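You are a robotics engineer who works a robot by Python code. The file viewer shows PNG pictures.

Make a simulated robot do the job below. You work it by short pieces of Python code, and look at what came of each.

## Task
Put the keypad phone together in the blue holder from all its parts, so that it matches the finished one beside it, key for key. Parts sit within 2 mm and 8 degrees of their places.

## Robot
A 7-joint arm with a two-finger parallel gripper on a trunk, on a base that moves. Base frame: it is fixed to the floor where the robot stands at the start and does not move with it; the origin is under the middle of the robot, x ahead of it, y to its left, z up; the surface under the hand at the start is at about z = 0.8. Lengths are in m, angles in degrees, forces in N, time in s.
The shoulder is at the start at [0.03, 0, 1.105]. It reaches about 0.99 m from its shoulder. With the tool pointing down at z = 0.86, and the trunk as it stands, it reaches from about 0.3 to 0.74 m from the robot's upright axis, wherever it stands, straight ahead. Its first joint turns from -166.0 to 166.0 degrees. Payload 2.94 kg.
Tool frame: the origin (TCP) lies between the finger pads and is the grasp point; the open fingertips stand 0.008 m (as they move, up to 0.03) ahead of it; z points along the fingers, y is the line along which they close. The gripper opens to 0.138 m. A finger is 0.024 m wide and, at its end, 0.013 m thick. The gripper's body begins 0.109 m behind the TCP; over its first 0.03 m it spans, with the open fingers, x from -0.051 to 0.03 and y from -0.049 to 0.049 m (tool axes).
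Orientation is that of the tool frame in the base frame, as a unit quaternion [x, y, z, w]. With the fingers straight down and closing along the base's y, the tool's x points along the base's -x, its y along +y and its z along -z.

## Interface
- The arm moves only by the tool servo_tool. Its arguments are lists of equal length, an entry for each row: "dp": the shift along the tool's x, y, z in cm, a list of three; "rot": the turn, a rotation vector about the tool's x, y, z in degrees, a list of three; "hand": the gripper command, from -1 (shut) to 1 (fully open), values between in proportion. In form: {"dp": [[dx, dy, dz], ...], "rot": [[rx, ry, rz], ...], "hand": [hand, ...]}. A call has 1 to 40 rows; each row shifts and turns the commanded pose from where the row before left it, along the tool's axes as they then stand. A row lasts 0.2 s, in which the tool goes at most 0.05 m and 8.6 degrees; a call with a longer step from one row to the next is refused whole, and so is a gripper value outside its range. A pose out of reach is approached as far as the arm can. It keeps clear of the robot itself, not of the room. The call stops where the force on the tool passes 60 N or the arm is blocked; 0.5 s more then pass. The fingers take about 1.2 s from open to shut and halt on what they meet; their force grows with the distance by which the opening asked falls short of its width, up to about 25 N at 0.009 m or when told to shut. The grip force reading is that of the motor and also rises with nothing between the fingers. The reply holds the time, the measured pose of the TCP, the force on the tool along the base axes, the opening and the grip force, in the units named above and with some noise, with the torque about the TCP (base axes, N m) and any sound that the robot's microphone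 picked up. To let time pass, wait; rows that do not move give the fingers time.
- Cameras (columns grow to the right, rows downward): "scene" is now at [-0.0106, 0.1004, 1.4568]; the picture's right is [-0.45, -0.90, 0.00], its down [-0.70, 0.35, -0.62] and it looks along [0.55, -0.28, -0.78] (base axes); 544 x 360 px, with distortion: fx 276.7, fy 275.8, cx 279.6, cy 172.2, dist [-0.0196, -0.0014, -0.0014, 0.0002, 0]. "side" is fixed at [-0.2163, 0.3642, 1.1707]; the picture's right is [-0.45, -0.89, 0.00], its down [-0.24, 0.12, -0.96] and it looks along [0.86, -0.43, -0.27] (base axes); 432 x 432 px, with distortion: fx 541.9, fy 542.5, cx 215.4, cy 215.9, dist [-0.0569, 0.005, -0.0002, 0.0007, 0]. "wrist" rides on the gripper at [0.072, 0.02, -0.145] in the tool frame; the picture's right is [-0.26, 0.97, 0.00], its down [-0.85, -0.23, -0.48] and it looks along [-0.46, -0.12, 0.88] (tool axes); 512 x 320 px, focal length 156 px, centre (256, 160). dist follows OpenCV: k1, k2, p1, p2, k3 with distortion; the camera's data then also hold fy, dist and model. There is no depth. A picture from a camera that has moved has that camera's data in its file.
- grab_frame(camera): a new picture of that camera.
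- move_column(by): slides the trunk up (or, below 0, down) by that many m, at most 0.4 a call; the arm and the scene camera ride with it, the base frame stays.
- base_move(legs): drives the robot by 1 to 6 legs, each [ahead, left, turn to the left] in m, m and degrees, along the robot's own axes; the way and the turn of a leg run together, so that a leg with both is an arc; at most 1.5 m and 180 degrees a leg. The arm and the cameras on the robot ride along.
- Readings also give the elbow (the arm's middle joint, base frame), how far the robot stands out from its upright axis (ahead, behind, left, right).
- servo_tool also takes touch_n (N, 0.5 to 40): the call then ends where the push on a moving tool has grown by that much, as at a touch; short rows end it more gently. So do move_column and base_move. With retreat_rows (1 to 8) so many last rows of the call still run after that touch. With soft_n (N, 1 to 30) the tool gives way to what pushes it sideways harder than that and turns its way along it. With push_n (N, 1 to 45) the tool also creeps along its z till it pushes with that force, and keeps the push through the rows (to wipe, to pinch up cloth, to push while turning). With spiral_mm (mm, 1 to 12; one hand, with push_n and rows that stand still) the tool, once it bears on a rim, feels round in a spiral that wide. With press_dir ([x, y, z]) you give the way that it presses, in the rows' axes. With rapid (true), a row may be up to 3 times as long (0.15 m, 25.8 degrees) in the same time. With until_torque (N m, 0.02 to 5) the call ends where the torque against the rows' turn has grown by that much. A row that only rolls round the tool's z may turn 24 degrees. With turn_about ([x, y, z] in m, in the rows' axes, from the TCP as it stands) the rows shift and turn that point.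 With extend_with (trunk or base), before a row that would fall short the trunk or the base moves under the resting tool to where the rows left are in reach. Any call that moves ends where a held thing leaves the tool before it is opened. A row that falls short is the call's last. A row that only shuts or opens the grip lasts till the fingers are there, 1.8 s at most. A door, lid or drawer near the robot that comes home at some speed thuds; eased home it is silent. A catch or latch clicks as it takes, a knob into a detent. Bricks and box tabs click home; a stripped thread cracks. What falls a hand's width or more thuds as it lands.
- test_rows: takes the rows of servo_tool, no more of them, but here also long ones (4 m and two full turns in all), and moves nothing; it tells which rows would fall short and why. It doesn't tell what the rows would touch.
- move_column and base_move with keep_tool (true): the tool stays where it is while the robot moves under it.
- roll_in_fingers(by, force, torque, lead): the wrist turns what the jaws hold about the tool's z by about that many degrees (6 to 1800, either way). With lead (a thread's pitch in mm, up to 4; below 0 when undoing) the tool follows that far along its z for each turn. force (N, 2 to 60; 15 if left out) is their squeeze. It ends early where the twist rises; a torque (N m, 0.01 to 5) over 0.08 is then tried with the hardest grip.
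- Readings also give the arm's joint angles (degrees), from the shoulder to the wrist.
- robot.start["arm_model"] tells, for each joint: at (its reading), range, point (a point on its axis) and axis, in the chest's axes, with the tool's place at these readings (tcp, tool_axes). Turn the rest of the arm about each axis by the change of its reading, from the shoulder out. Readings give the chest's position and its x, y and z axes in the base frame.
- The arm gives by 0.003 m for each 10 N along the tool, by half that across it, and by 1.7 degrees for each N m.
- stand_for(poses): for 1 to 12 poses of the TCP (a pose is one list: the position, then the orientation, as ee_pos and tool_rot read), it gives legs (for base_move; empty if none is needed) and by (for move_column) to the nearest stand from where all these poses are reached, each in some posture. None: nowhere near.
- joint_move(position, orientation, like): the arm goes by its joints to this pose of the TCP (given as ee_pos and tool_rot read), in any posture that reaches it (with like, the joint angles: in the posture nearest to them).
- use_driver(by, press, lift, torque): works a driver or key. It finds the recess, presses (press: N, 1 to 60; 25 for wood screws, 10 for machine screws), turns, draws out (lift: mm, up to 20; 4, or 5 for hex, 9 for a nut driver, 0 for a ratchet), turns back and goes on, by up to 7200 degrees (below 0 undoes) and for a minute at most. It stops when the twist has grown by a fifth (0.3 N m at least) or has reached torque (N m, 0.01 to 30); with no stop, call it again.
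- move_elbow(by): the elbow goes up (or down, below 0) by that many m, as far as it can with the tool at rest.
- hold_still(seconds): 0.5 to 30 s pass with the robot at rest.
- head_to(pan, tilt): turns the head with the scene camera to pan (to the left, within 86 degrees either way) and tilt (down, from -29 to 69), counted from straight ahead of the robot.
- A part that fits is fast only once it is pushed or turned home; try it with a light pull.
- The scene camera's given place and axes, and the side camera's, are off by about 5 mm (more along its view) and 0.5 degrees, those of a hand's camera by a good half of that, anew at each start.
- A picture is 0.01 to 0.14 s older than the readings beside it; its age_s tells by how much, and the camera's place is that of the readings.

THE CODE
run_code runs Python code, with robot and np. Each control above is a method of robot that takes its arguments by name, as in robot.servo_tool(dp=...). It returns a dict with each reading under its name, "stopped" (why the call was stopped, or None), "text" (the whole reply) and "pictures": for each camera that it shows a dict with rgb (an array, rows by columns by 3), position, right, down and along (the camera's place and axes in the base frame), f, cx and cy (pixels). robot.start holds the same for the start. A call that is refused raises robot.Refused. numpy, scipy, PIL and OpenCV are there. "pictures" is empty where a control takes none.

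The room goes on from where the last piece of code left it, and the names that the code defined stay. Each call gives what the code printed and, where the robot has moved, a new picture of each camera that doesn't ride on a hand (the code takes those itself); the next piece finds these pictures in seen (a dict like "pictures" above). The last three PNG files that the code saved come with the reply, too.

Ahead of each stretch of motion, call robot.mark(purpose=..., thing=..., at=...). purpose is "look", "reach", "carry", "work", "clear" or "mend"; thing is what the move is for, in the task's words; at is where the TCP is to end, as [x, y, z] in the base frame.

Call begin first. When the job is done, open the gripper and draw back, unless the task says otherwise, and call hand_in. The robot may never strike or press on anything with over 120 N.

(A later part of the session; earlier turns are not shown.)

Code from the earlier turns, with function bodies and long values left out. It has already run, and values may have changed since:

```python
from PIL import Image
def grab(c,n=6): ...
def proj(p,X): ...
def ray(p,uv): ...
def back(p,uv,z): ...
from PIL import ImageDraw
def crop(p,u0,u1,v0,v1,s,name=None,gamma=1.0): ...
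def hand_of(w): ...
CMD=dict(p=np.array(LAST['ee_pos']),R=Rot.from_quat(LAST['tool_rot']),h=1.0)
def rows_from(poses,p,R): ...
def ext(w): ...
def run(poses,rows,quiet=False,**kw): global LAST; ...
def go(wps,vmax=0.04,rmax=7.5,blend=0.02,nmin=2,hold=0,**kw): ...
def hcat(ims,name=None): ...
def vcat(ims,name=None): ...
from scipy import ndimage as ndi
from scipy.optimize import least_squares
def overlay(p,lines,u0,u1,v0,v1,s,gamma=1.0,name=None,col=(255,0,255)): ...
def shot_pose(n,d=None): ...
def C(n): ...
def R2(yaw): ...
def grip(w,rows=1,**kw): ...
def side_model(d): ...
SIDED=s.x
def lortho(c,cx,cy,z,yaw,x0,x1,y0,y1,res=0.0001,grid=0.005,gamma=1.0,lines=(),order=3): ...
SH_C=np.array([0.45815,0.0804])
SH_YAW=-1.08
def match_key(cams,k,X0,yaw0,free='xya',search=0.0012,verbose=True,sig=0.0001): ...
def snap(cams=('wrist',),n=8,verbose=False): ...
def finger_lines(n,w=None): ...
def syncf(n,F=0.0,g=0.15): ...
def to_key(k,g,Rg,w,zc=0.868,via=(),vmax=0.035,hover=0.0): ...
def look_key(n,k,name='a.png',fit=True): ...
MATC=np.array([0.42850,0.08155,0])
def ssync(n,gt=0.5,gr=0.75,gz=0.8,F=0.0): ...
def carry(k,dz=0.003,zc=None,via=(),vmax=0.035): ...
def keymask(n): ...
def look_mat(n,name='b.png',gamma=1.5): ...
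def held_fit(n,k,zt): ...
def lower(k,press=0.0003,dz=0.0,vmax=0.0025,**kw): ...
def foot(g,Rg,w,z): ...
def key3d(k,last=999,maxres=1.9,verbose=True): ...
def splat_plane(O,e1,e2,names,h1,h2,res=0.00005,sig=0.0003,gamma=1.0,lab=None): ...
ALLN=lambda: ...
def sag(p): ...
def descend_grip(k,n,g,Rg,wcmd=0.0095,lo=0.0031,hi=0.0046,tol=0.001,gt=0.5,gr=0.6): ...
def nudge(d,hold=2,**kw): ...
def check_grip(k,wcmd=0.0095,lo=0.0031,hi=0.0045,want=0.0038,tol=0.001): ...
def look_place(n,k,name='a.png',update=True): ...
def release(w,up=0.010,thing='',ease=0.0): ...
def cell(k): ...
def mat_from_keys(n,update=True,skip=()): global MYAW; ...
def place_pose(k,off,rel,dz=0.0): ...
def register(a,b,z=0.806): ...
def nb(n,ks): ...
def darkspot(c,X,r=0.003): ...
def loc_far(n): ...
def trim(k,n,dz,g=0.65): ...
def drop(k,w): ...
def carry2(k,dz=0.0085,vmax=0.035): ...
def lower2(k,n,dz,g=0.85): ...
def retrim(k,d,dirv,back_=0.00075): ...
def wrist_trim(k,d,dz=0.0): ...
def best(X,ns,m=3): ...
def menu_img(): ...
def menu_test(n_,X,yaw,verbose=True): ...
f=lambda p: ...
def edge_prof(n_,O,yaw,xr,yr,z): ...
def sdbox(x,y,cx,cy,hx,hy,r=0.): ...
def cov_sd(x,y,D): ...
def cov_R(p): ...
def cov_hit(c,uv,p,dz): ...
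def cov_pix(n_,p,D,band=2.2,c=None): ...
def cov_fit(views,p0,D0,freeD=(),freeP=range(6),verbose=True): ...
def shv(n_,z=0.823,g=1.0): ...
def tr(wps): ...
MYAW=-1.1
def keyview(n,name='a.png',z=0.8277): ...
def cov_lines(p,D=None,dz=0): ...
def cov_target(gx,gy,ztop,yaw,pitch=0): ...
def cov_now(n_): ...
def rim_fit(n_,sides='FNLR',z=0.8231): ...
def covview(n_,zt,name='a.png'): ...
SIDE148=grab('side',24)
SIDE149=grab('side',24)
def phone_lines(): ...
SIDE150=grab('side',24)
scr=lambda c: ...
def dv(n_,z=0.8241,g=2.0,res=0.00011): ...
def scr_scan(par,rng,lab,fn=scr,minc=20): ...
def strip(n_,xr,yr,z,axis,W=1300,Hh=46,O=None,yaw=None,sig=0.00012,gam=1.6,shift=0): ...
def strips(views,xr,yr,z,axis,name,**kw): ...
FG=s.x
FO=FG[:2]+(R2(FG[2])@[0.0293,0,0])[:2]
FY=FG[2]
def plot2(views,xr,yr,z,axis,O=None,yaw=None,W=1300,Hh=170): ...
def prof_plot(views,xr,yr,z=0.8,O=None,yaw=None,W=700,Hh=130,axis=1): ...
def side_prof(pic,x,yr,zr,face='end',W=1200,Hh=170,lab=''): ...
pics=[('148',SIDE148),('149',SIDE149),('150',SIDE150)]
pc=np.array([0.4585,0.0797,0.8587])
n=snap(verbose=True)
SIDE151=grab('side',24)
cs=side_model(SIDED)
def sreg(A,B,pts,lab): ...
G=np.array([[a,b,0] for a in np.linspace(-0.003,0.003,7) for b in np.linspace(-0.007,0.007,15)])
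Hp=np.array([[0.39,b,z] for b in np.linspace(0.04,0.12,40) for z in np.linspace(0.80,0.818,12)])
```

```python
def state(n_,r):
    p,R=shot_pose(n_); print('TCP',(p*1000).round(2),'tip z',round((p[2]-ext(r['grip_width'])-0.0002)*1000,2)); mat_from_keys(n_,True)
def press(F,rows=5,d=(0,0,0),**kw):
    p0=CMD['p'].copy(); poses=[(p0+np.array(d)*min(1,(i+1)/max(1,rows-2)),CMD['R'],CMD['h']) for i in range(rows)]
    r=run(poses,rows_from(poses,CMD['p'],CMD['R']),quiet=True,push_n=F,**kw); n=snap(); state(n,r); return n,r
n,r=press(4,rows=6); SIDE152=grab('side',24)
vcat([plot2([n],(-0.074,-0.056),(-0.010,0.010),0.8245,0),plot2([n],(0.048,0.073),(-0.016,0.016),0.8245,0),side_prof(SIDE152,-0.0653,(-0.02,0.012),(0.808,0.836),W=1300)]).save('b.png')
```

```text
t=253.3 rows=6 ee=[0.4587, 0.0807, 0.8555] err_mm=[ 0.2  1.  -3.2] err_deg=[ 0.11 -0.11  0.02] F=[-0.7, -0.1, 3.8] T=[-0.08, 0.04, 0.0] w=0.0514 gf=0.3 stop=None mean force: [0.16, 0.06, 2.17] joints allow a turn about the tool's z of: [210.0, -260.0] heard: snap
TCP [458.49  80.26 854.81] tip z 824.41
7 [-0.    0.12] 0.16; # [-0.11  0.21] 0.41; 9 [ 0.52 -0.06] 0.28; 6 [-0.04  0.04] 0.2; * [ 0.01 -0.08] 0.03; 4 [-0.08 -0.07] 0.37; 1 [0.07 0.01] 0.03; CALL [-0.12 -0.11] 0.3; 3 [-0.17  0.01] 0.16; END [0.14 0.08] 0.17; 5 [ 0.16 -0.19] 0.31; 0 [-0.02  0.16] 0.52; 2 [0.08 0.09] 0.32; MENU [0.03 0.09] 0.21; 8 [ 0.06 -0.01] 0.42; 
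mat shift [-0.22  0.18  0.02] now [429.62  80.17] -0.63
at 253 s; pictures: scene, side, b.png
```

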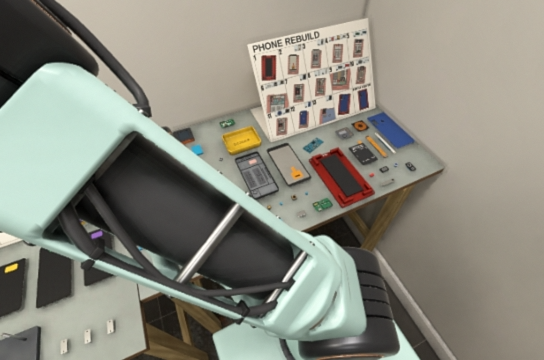

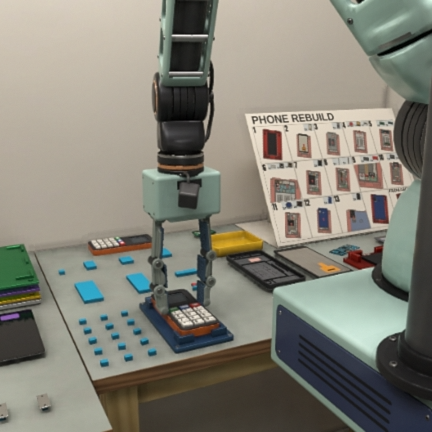

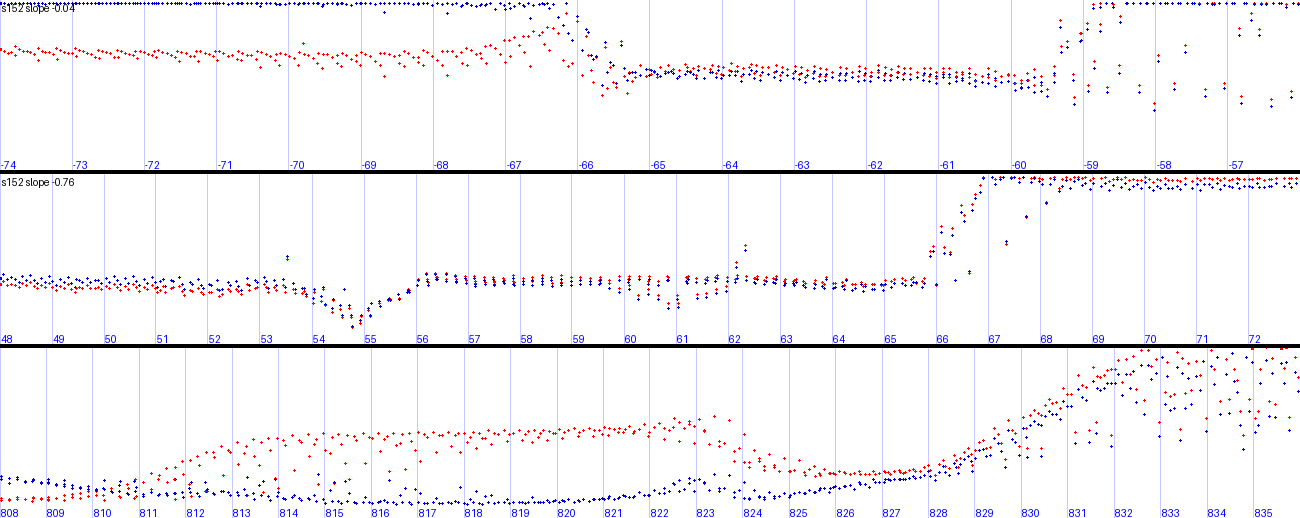

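```python
CMD['p']=np.array([0.4585,0.0800,0.8548-0.0013]); p0=CMD['p'].copy()
robot.mark(purpose='clear',thing='front cover',at=(p0+[0,0,0.0042]).tolist())
poses=[(p0+[0,0,d],CMD['R'],CMD['h']) for d in(0.001,0.002,0.003,0.0042,0.0042)]
r=run(poses,rows_from(poses,CMD['p'],CMD['R']),quiet=True); n=snap(); state(n,r); SIDE153=grab('side',24)
vcat([plot2([n],(-0.074,-0.056),(-0.010,0.010),0.8245,0),plot2([n],(0.048,0.073),(-0.016,0.016),0.8245,0),side_prof(SIDE153,-0.0653,(-0.02,0.012),(0.808,0.836),W=1300)]).save('b.png')
```

```text
t=254.4 rows=5 ee=[0.4588, 0.0788, 0.8587] err_mm=[ 0.3 -1.2  1. ] err_deg=[ 0.23 -0.11  0.02] F=[0.1, -0.1, 1.4] T=[0.04, 0.0, 0.02] w=0.0514 gf=0.1 stop=None joints allow a turn about the tool's z of: [210.0, -260.0]
TCP [458.42  79.68 858.86] tip z 828.45
7 [-0.07 -0.07] 0.36; # [-0.12  0.11] 0.38; 9 [0.13 0.  ] 0.34; 6 [0.02 0.06] 0.24; * [-0.06  0.32] 0.19; 4 [-0.15 -0.11] 0.35; 1 [-0.04  0.06] 0.22; CALL [-0.04 -0.09] 0.31; 3 [-0.06 -0.07] 0.48; END [ 0.19 -0.01] 0.2; 5 [ 0.2  -0.03] 0.24; 0 [-0.12  0.16] 0.26; 2 [0.18 0.06] 0.19; MENU [0.1  0.16] 0.17; 8 [ 0.1  -0.14] 0.28; 
mat shift [ 0.11 -0.04  0.03] now [429.73  80.13] -0.6
at 254 s; pictures: scene, side, b.png
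```

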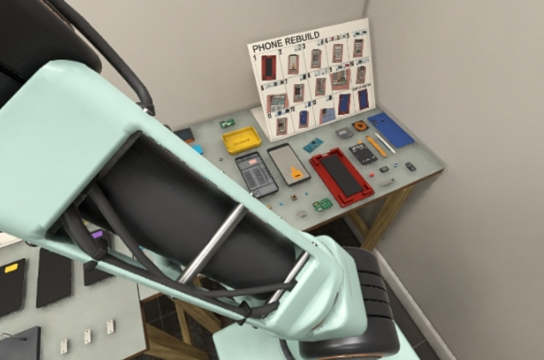

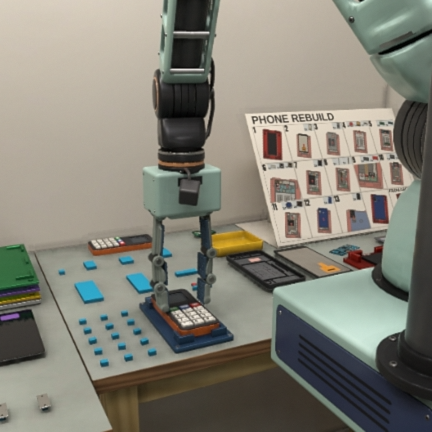

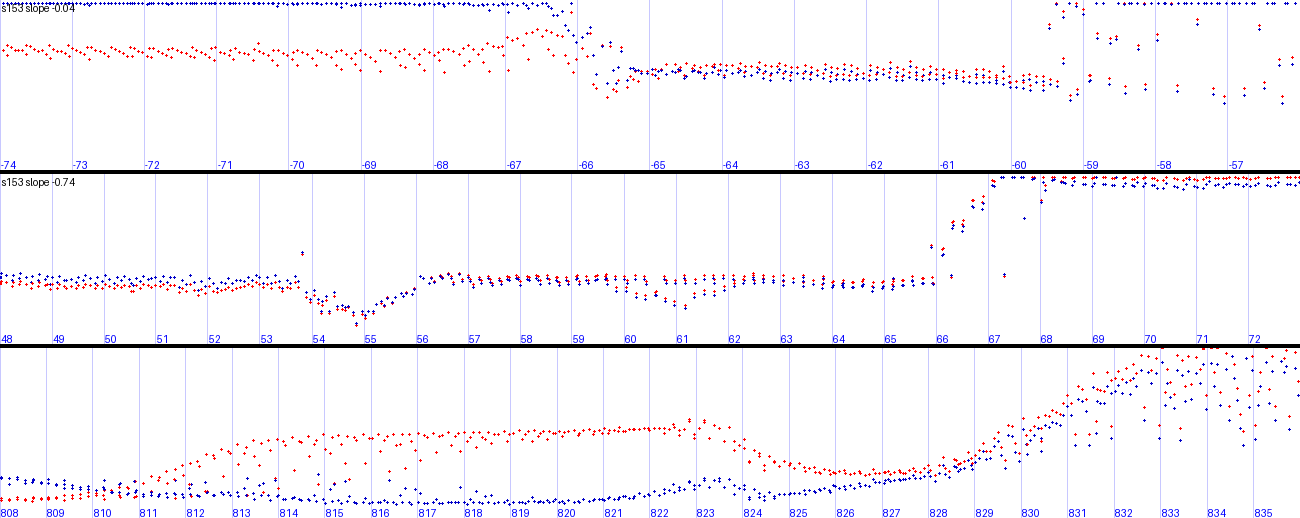

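```python
ssync(n,gt=0.5,gr=0.5,gz=0.7)
pg=np.array([0.4585,0.0800,0.8531]); robot.mark(purpose='work',thing='front cover',at=pg.tolist())
h=hand_of(0.063); z0=CMD['p'][2]
poses=[(np.r_[pg[:2],z],CMD['R'],h) for z in(z0-0.0005,z0-0.002,0.8545,pg[2],pg[2])]
r=run(poses,rows_from(poses,CMD['p'],CMD['R']),quiet=True,touch_n=2.5); n=snap(verbose=True); p,R=shot_pose(n); print('tip z when shut',round((p[2]-ext(0.058)-0.0002)*1000,2))
SIDE154=grab('side',24)
```

```text
err xyz [-0.08 -0.32  1.16] rad/tan -0.2 -0.27 [ 0.29 -0.03  0.08]
t=255.8 rows=5 ee=[0.4593, 0.0807, 0.8556] err_mm=[0.8 0.7 2.5] err_deg=[ 0.18 -0.11  0.01] F=[-1.1, -0.7, 0.0] T=[-0.01, 0.02, -0.03] w=0.0634 gf=0.0 stop=None joints allow a turn about the tool's z of: [210.0, -260.0]
loc s154 11 med px 0.06 [ 0.2   0.55 -0.42] [0.04 0.01 0.09]
s154 vision [458.18  80.31 853.85] [ 0.28  0.05 -0.85] | cam reading [457.98  79.76 854.27] [ 0.25  0.04 -0.93] | ee [459.3  80.7 855.6] [ 0.23 -0.11 -0.92]
tip z when shut 823.79
at 256 s; pictures: scene, side
```

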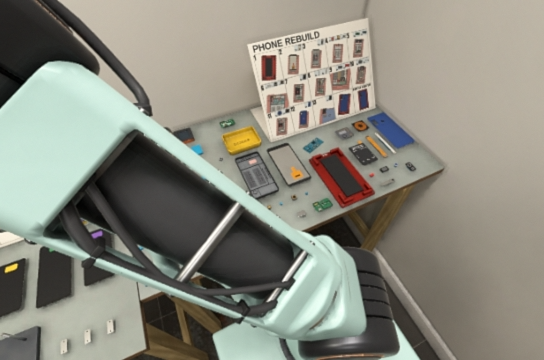

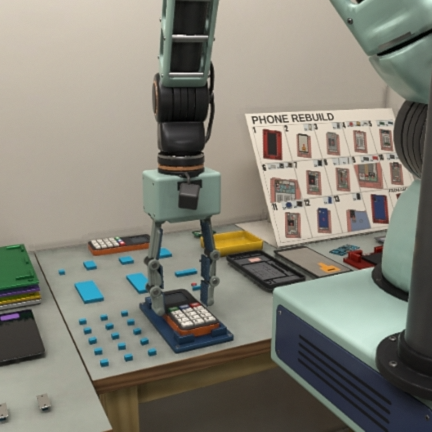

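```python
p1=CMD['p']+[0,0,-0.0009]
poses=[(p1,CMD['R'],CMD['h']),(p1,CMD['R'],CMD['h']),(p1,CMD['R'],hand_of(0.0545))]
r=run(poses,rows_from(poses,CMD['p'],CMD['R']),quiet=True); n=snap(verbose=True); state(n,r); SIDE155=grab('side',24)
```

```text
t=256.8 rows=3 ee=[0.4597, 0.0799, 0.8542] err_mm=[ 1.2 -0.1  2. ] err_deg=[ 0.18 -0.11  0.01] F=[-1.1, 0.4, 4.6] T=[0.0, 0.04, 0.03] w=0.0548 gf=1.4 stop=None mean force: [0.15, -0.16, 1.69] joints allow a turn about the tool's z of: [210.0, -260.0]
loc s155 13 med px 0.06 [ 0.01  1.24 -0.84] [0.1  0.05 0.09]
s155 vision [459.25  79.62 854.3 ] [ 0.37  0.02 -0.87] | cam reading [459.24  78.38 855.14] [ 0.27 -0.03 -0.95] | ee [459.7  79.9 854.2] [ 0.23 -0.11 -0.92]
TCP [459.25  79.62 854.3 ] tip z 824.06
7 [ 0.01 -0.17] 0.26; # [-0.12  0.17] 0.37; 9 [0.08 0.05] 0.21; 6 [-0.    0.14] 0.24; * [-0.14 -0.1 ] 0.01; 4 [ 0.07 -0.12] 0.27; 1 [0.07 0.04] 0.16; CALL [-0.05 -0.1 ] 0.34; 3 [-0.21  0.04] 0.38; END [0.16 0.06] 0.2; 5 [ 0.15 -0.05] 0.34; 0 [-0.07  0.15] 0.36; 2 [0.12 0.07] 0.4; MENU [0.02 0.16] 0.16; 8 [ 0.15 -0.02] 0.3; 
mat shift [-0.02 -0.14 -0.02] now [429.71  79.99] -0.62
at 257 s; pictures: scene, side
```

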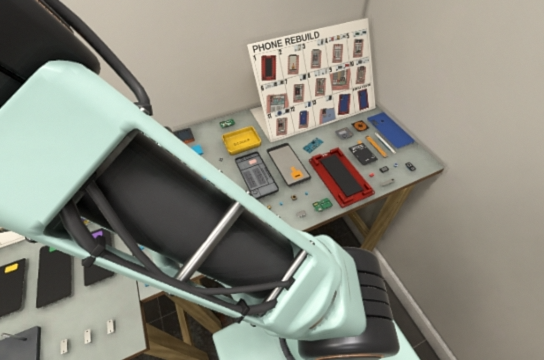

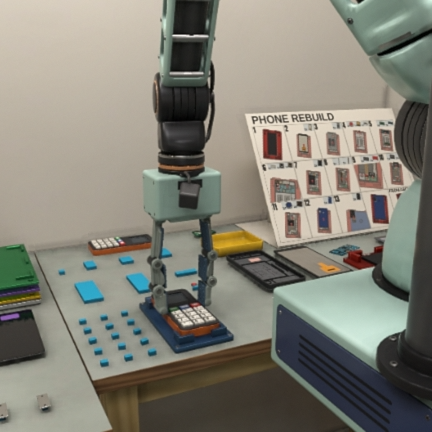

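```python
robot.mark(purpose='work',thing='front cover',at=[0.4585,0.080,0.852])
p0=CMD['p'].copy(); p1=p0+[0,0,-0.0013]; h=hand_of(0.063)
poses=[(p0,CMD['R'],h),(p1,CMD['R'],h),(p1,CMD['R'],h)]
r=run(poses,rows_from(poses,CMD['p'],CMD['R']),quiet=True); n=snap(verbose=True); state(n,r); p,R=shot_pose(n); print('tip z when shut',round((p[2]-ext(0.058)-0.0002)*1000,2))
```

```text
t=258.4 rows=3 ee=[0.4586, 0.0801, 0.8512] err_mm=[0.1 0.1 0.3] err_deg=[ 0.07 -0.11  0.01] F=[0.6, 0.6, 0.2] T=[-0.02, 0.01, 0.0] w=0.0631 gf=0.0 stop=None joints allow a turn about the tool's z of: [210.0, -260.0]
loc s156 11 med px 0.05 [-0.56  0.71 -0.21] [0.06 0.05 0.09]
s156 vision [458.58  79.86 850.96] [ 0.24  0.01 -0.87] | cam reading [459.14  79.14 851.18] [ 0.18 -0.03 -0.96] | ee [458.6  80.1 851.2] [ 0.11 -0.11 -0.92]
TCP [458.58  79.86 850.96] tip z 821.3
7 [-0.   -0.05] 0.36; # [-0.08  0.14] 0.4; 9 [-0.1 -0. ] 0.41; 6 [0.07 0.05] 0.25; * [0.04 0.25] 0.36; 4 [-0.07 -0.15] 0.29; 1 [-0.42  0.1 ] 0.18; CALL [-0.04 -0.04] 0.27; 3 [-0.09 -0.11] 0.25; END [0.22 0.1 ] 0.17; 5 [ 0.29 -0.1 ] 0.3; 0 [-0.1   0.15] 0.28; 2 [0.15 0.07] 0.3; MENU [0.14 0.14] 0.14; 8 [ 0.07 -0.13] 0.29; 
mat shift [-0.    0.1  -0.09] now [429.71  80.09] -0.7
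tip z when shut 820.91
at 258 s; pictures: scene, side
```

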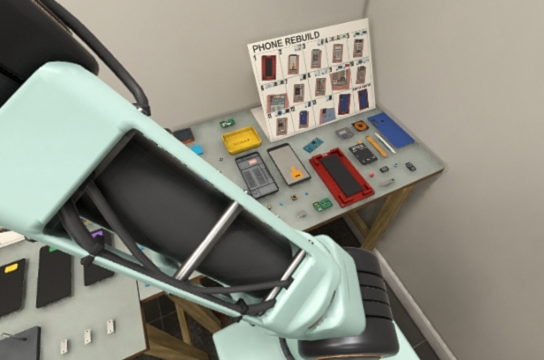

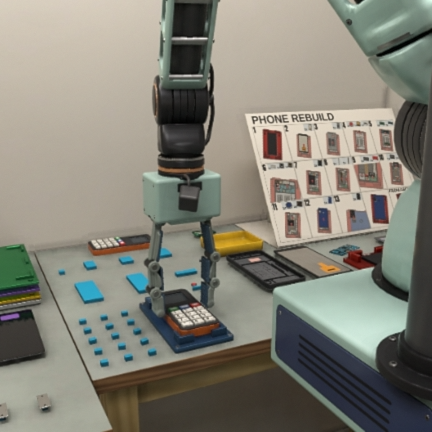

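```python
p1=CMD['p']+[0,0,0.0007]
poses=[(p1,CMD['R'],CMD['h']),(p1,CMD['R'],hand_of(0.0545))]
r=run(poses,rows_from(poses,CMD['p'],CMD['R']),quiet=True); n=snap(verbose=True); state(n,r); SIDE157=grab('side',24)
```

```text
t=259.0 rows=2 ee=[0.4598, 0.0815, 0.8528] err_mm=[1.3 1.5 1.2] err_deg=[ 0.07 -0.11  0.01] F=[-0.6, 0.0, 1.2] T=[-0.02, -0.01, 0.01] w=0.058 gf=9.1 stop=None joints allow a turn about the tool's z of: [210.0, -260.0]
loc s157 12 med px 0.04 [-0.17  0.3   0.58] [0.09 0.07 0.05]
s157 vision [458.55  79.98 852.04] [ 0.25 -0.03 -0.85] | cam reading [458.72  79.68 851.46] [ 0.16 -0.09 -0.89] | ee [459.8  81.5 852.8] [ 0.11 -0.11 -0.92]
TCP [458.55  79.98 852.04] tip z 821.99
7 [-0.07 -0.06] 0.39; # [-0.01  0.09] 0.56; 9 [-0.04 -0.11] 0.37; 6 [0.01 0.09] 0.36; * [-0.02  0.25] 0.22; 4 [ 0.03 -0.12] 0.3; 1 [-0.1   0.09] 0.32; CALL [-0.07 -0.04] 0.32; 3 [-0.09  0.02] 0.29; END [0.21 0.11] 0.18; 5 [ 0.12 -0.05] 0.3; 0 [-0.12  0.11] 0.28; 2 [ 0.12 -0.01] 0.32; MENU [0.06 0.07] 0.18; 8 [ 0.11 -0.13] 0.3; 
mat shift [ 0.02  0.07 -0.04] now [429.73  80.15] -0.75
at 259 s; pictures: scene, side
```

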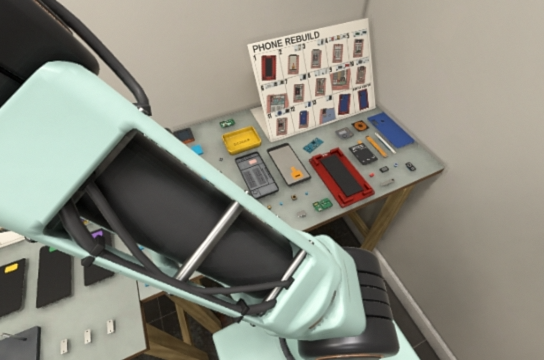

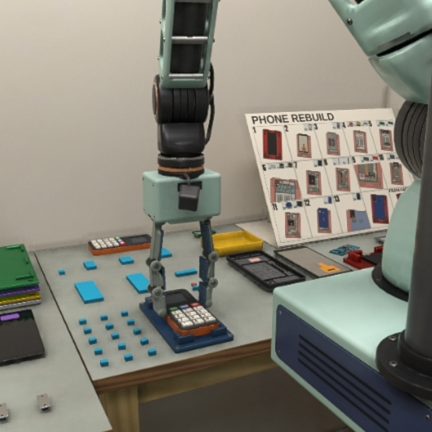

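```python
PB0=CMD['p'].copy()
poses=[(PB0+[0,0,d],CMD['R'],CMD['h']) for d in(0.0008,0.0015,0.002,0.002)]
r=run(poses,rows_from(poses,CMD['p'],CMD['R']),quiet=True); n=snap(verbose=True); state(n,r); SIDE158=grab('side',24)
vcat([side_prof(s_,-0.0653,(-0.012,0.004),(0.808,0.836),W=1300,lab=l) for l,s_ in(('gripped',SIDE157),('pulled',SIDE158))]+[hcat([crop(s_,145,230,280,345,7) for s_ in(SIDE157,SIDE158)])]).save('b.png')
```

```text
t=259.9 rows=4 ee=[0.4594, 0.0804, 0.8523] err_mm=[ 0.9  0.4 -1.3] err_deg=[ 0.07 -0.11  0.01] F=[0.1, 0.1, -0.3] T=[-0.02, 0.0, 0.02] w=0.058 gf=8.8 stop=None joints allow a turn about the tool's z of: [210.0, -260.0]
loc s158 12 med px 0.05 [-0.   -0.16 -0.25] [0.01 0.01 0.06]
s158 vision [458.62  80.01 852.84] [ 0.25  0.1  -0.86] | cam reading [458.62  80.16 853.09] [ 0.24  0.1  -0.92] | ee [459.4  80.4 852.3] [ 0.11 -0.11 -0.92]
TCP [458.62  80.01 852.84] tip z 822.79
7 [-0.13  0.04] 0.39; # [-0.16  0.03] 0.54; 9 [-0.11 -0.19] 0.36; 6 [-0.03 -0.04] 0.38; * [-0.21  0.35] 0.25; 4 [ 0.05 -0.05] 0.3; 1 [-0.03  0.17] 0.31; CALL [0.05 0.01] 0.3; 3 [0.06 0.05] 0.43; END [0.29 0.01] 0.18; 5 [ 0.12 -0.04] 0.3; 0 [-0.23  0.14] 0.3; 2 [ 0.17 -0.02] 0.33; MENU [0.18 0.05] 0.17; 8 [ 0.04 -0.12] 0.3; 
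mat shift [ 0.23 -0.06  0.03] now [429.96  80.09] -0.72
at 260 s; pictures: scene, side, b.png
```

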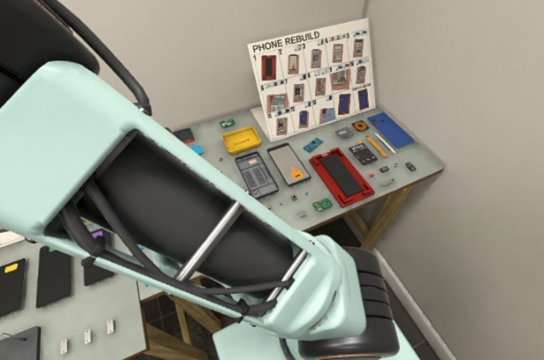

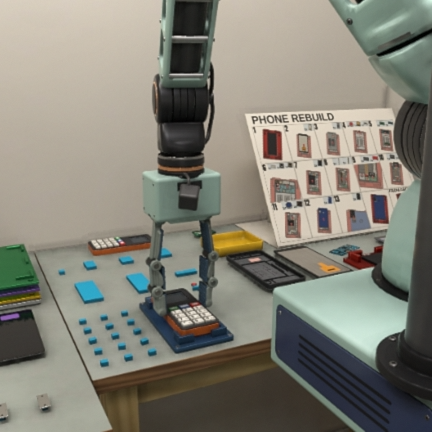

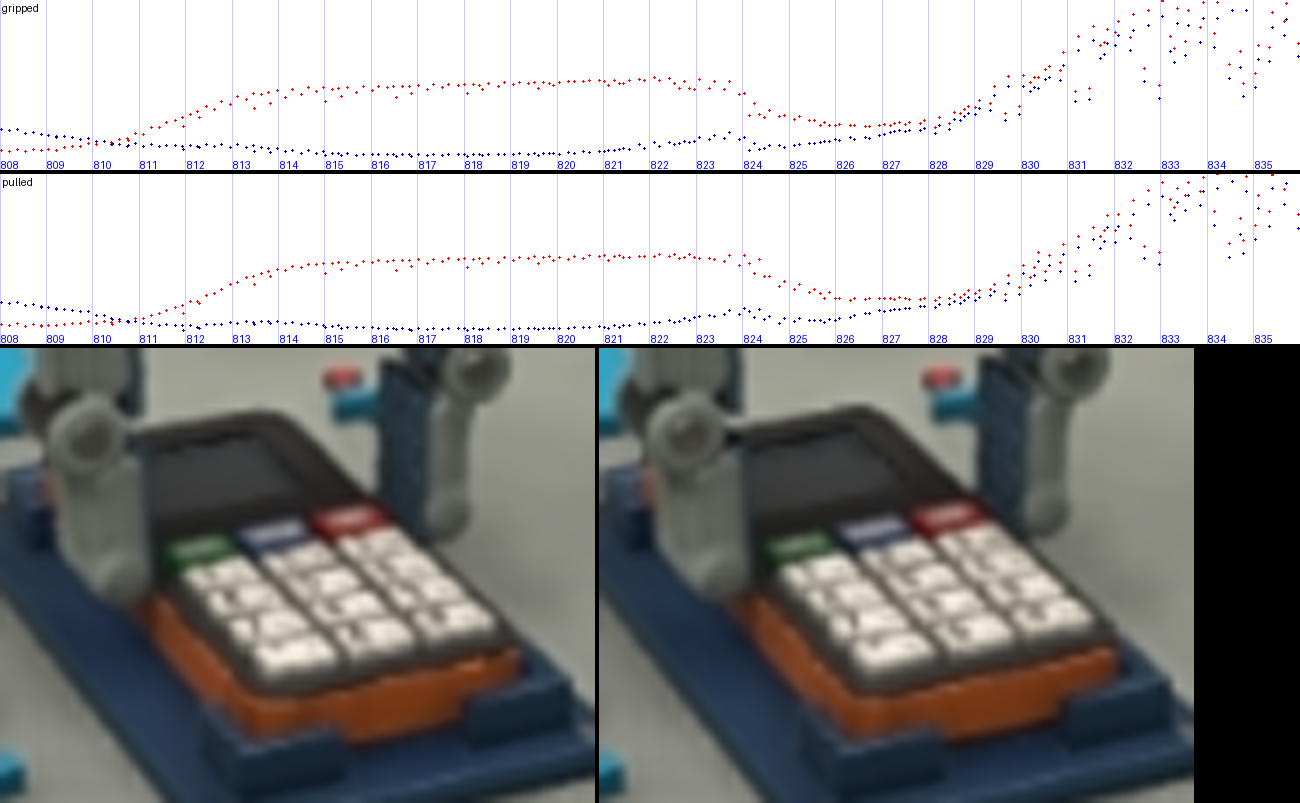

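```python
poses=[(PB0+[0,0,d],CMD['R'],CMD['h']) for d in(0.001,0.0,0.0)]
r=run(poses,rows_from(poses,CMD['p'],CMD['R']),quiet=True)
pe=np.array([0.462,0.080,0.925]); robot.mark(purpose='clear',thing='keypad phone',at=pe.tolist())
r=grip(0.072)
p0=CMD['p'].copy()
r=go([(p0+[0,0,0.018],None,None),(pe,None,hand_of(0.09))],vmax=0.025,blend=0.005,quiet=True)
n=snap(verbose=True); mat_from_keys(n,True); SIDE159=grab('side',24)
vcat([side_prof(s_,-0.0653,(-0.012,0.004),(0.808,0.836),W=1300,lab=l) for l,s_ in(('latched',SIDE153),('final',SIDE159))]+[crop(SIDE159,70,250,220,360,7)]).save('b.png')
hcat([lortho(C(n),SH_C[0],SH_C[1],0.8245,SH_YAW,-0.08,0.08,-0.045,0.045,res=0.00016,grid=0,gamma=1.5),lortho(C('s11'),FO[0],FO[1],0.8128,FY,-0.08,0.08,-0.045,0.045,res=0.00016,grid=0,gamma=1.0),lortho(C('s156'),SH_C[0],SH_C[1],0.8245,SH_YAW,-0.08,0.08,-0.045,0.045,res=0.00016,grid=0,gamma=1.5)]).save('a.png')
```

```text
t=260.6 rows=3 ee=[0.459, 0.0797, 0.8525] err_mm=[ 0.5 -0.3  0.9] err_deg=[ 0.07 -0.11  0.01] F=[-0.7, -0.5, -0.7] T=[0.0, 0.01, -0.05] w=0.058 gf=8.5 stop=None joints allow a turn about the tool's z of: [210.0, -260.0]
t=261.2 rows=1 ee=[0.459, 0.0797, 0.8525] err_mm=[ 0.5 -0.3  0.9] err_deg=[ 0.07 -0.11  0.01] F=[0.0, 0.8, -0.5] T=[-0.01, -0.01, -0.04] w=0.0719 gf=0.1 stop=None mean force: [0.14, 0.31, 0.74] joints allow a turn about the tool's z of: [210.0, -260.0]
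t=262.7 rows=5 ee=[0.4624, 0.0785, 0.9248] err_mm=[ 0.4 -1.5 -0.2] err_deg=[-0.04  0.01  0.12] F=[-0.2, -0.8, 0.4] T=[0.0, 0.02, -0.01] w=0.0901 gf=0.0 stop=None joints allow a turn about the tool's z of: [210.0, -190.0]
loc s159 10 med px 0.08 [ 0.47 -0.15 -0.48] [ 0.01 -0.    0.04]
s159 vision [461.43  79.69 924.68] [ 0.11 -0.07 -0.84] | cam reading [460.97  79.84 925.16] [ 0.1  -0.07 -0.88] | ee [462.4  78.5 924.8] [ 0.   0.  -0.8]
7 [-0.07 -0.04] 0.51; # [-0.1   0.08] 0.36; 9 [0.11 0.12] 0.6; 6 [-0.29 -0.16] 0.2; * [0.13 0.2 ] 0.07; 4 [ 0.01 -0.01] 0.21; 1 [-0.23 -0.04] 0.13; CALL [-0.01  0.15] 0.52; 3 [0.01 0.07] 0.36; END [0.2  0.11] 0.46; 5 [ 0.02 -0.1 ] 0.06; 0 [-0.24  0.08] 0.36; 2 [0.14 0.04] 0.5; MENU [ 0.13 -0.1 ] 0.52; 8 [ 0.16 -0.13] 0.45; 
mat shift [-0.34  0.19 -0.2 ] now [429.61  80.29] -0.92
at 263 s; pictures: scene, side, b.png, a.png
```

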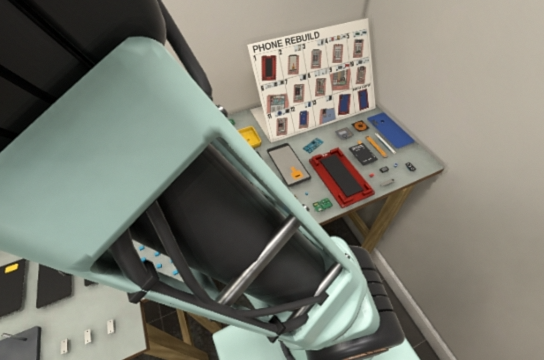

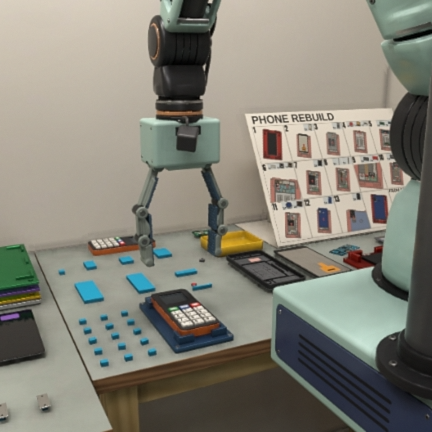

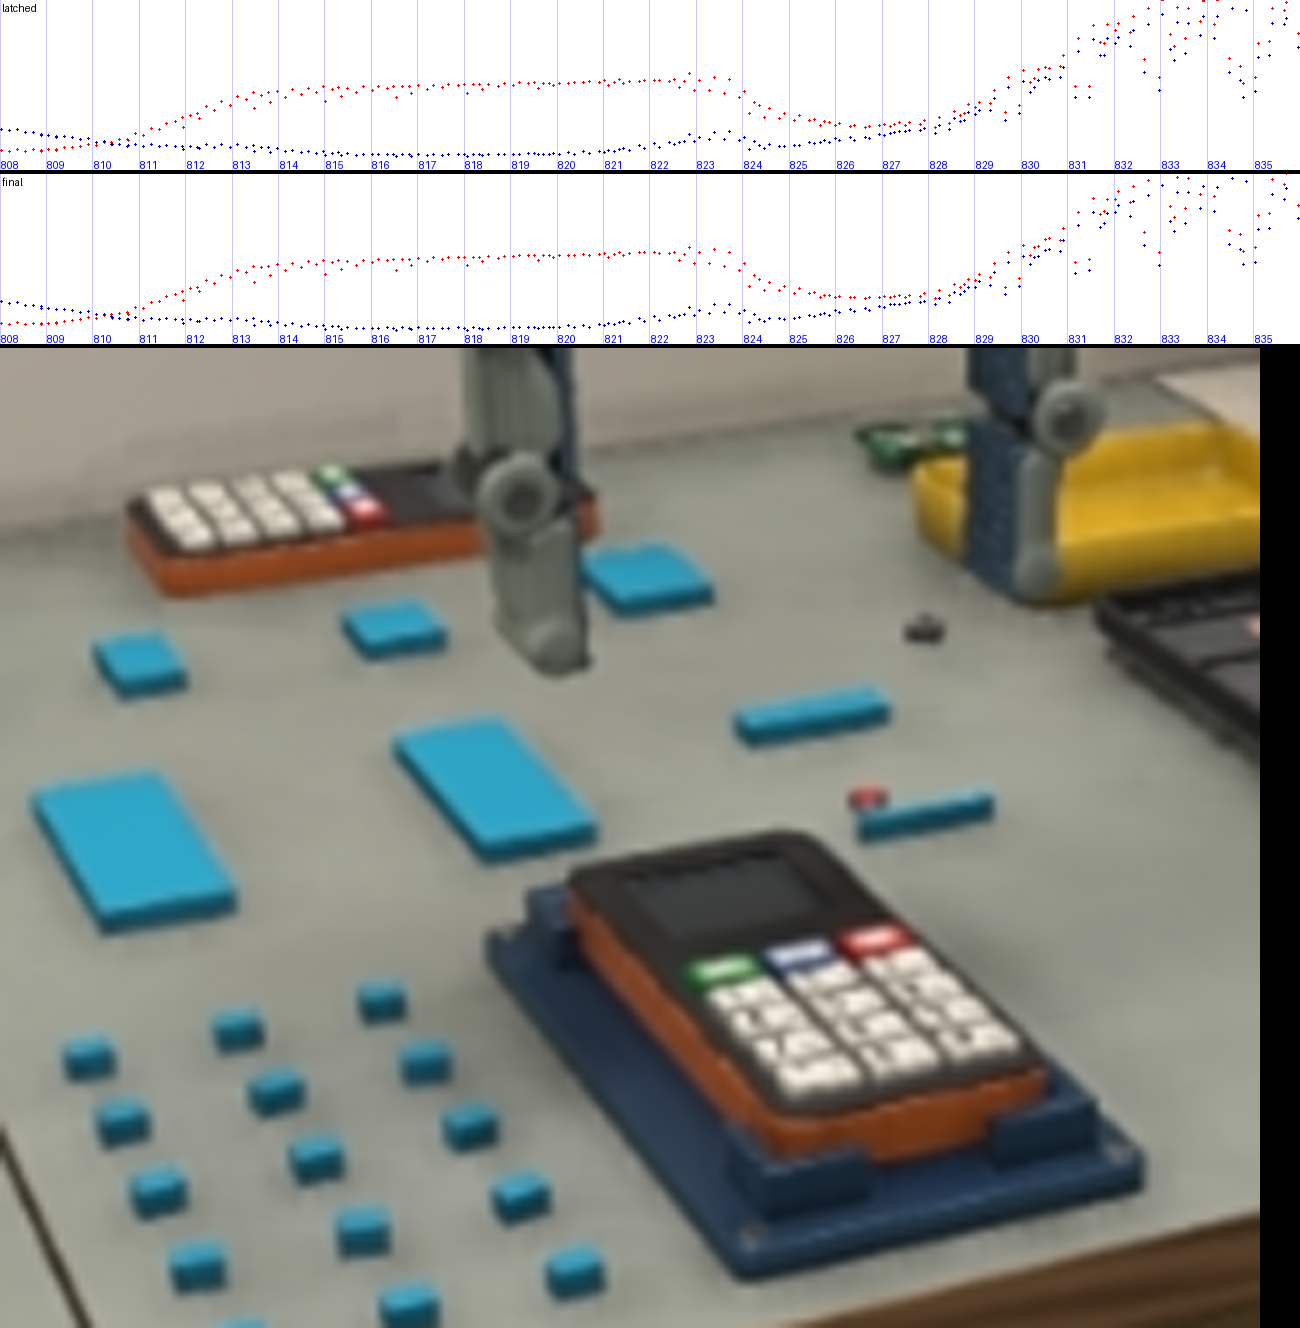

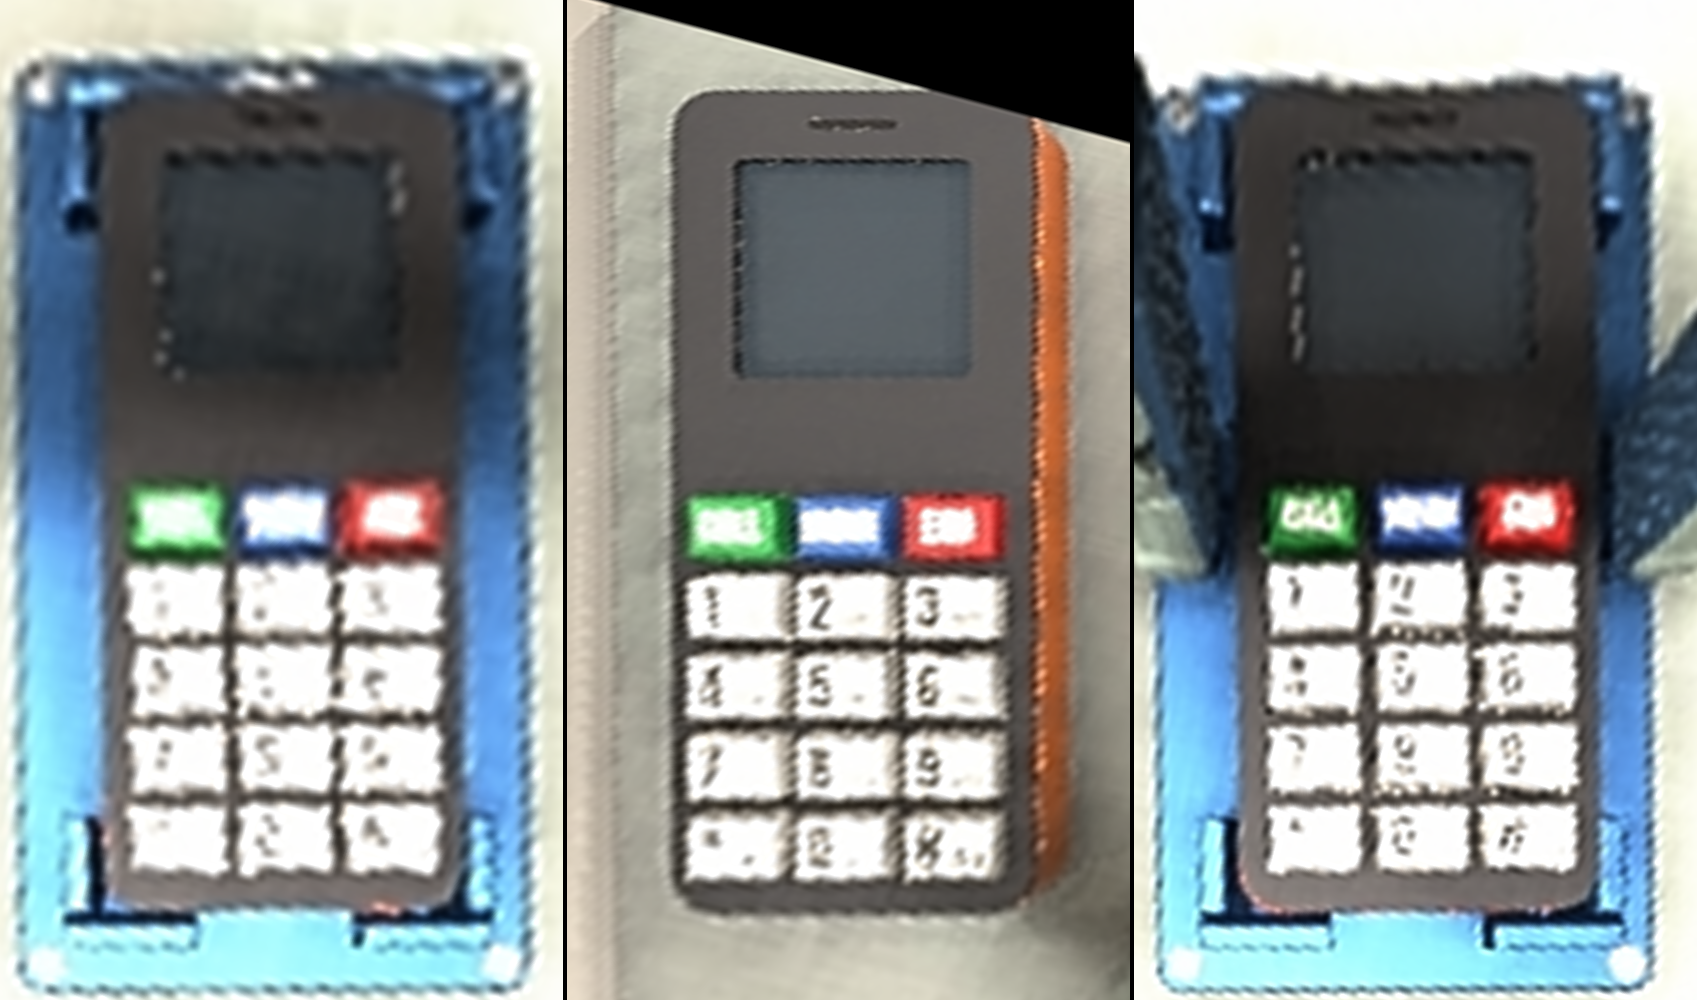

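```python
def grid_off(n_):
    d=[]
    for k in('2','5','8','0','3','6','9','4','7'):
        X=np.r_[cell(k)[:2],0.8277]; q,e=match_key([C(n_)],k,X,MYAW,free='xy',search=0.0015,verbose=False); d.append(q[:2]-X[:2])
    return np.median(d,0)
res=0.0001; xs=np.arange(0.034,-0.034,-res); ys=np.arange(0.028,-0.028,-res); acc=np.zeros((len(xs),len(ys),3)); wt=np.zeros(acc.shape[:2])
for i in(146,147,148,149,150,151,152,153,155,156,157):
    n_=f's{i}'; c=C(n_); X=np.r_[MATC[:2]+grid_off(n_),0.8277]; vv,uu=np.mgrid[40:220,170:340]
    Q=(back(c,np.stack([uu,vv],-1),X[2])-X)@R2(MYAW); a=np.round((0.034-Q[...,0])/res).astype(int); b=np.round((0.028-Q[...,1])/res).astype(int); ok=(a>=0)&(a<len(xs))&(b>=0)&(b<len(ys))
    np.add.at(acc,(a[ok],b[ok]),c['rgb'][vv[ok],uu[ok]]); np.add.at(wt,(a[ok],b[ok]),1)
F=lambda a,s:ndi.gaussian_filter(a,(s,s)+(0,)*(a.ndim-2)); im=F(acc,3.3)/(F(wt,3.3)[...,None]+1e-9)
I=Image.fromarray((255*(np.clip(im,0,255)/255)**2.5).astype(np.uint8))
hcat([I,lortho(C('s11'),FG[0],FG[1],0.8161,FY,-0.034,0.034,-0.028,0.028,res=0.0001,grid=0,gamma=2.0)]).save('a.png')
```

```text
at 263 s; pictures: a.png
```

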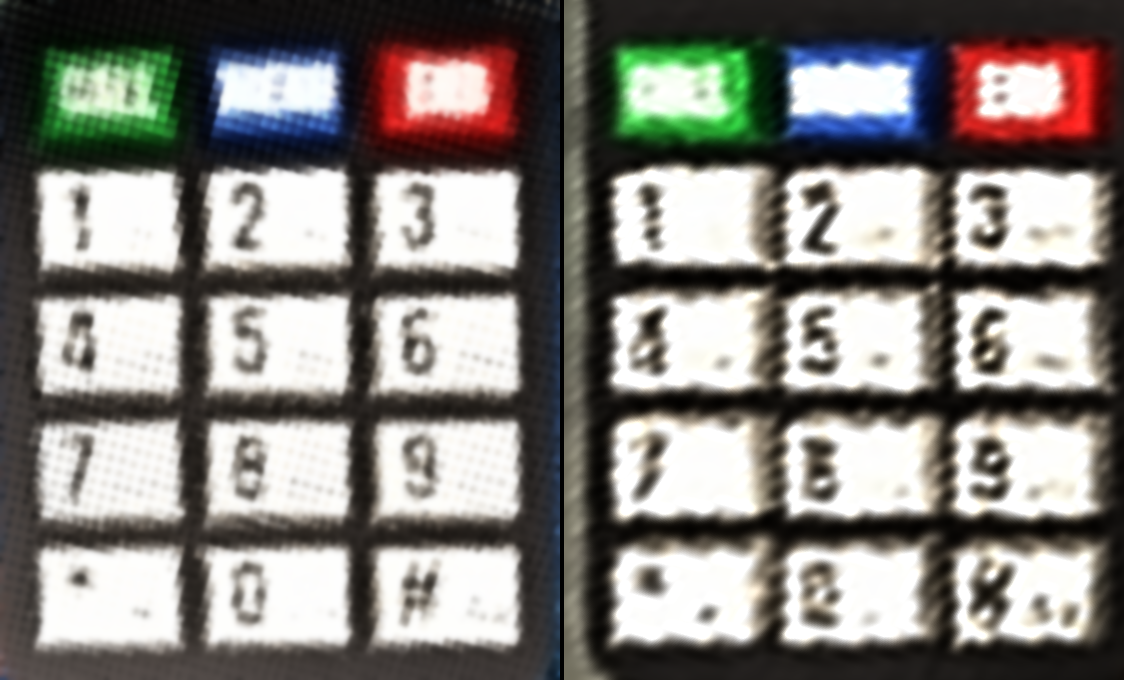

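Request:
hand_in()

```text
Handed in.
```

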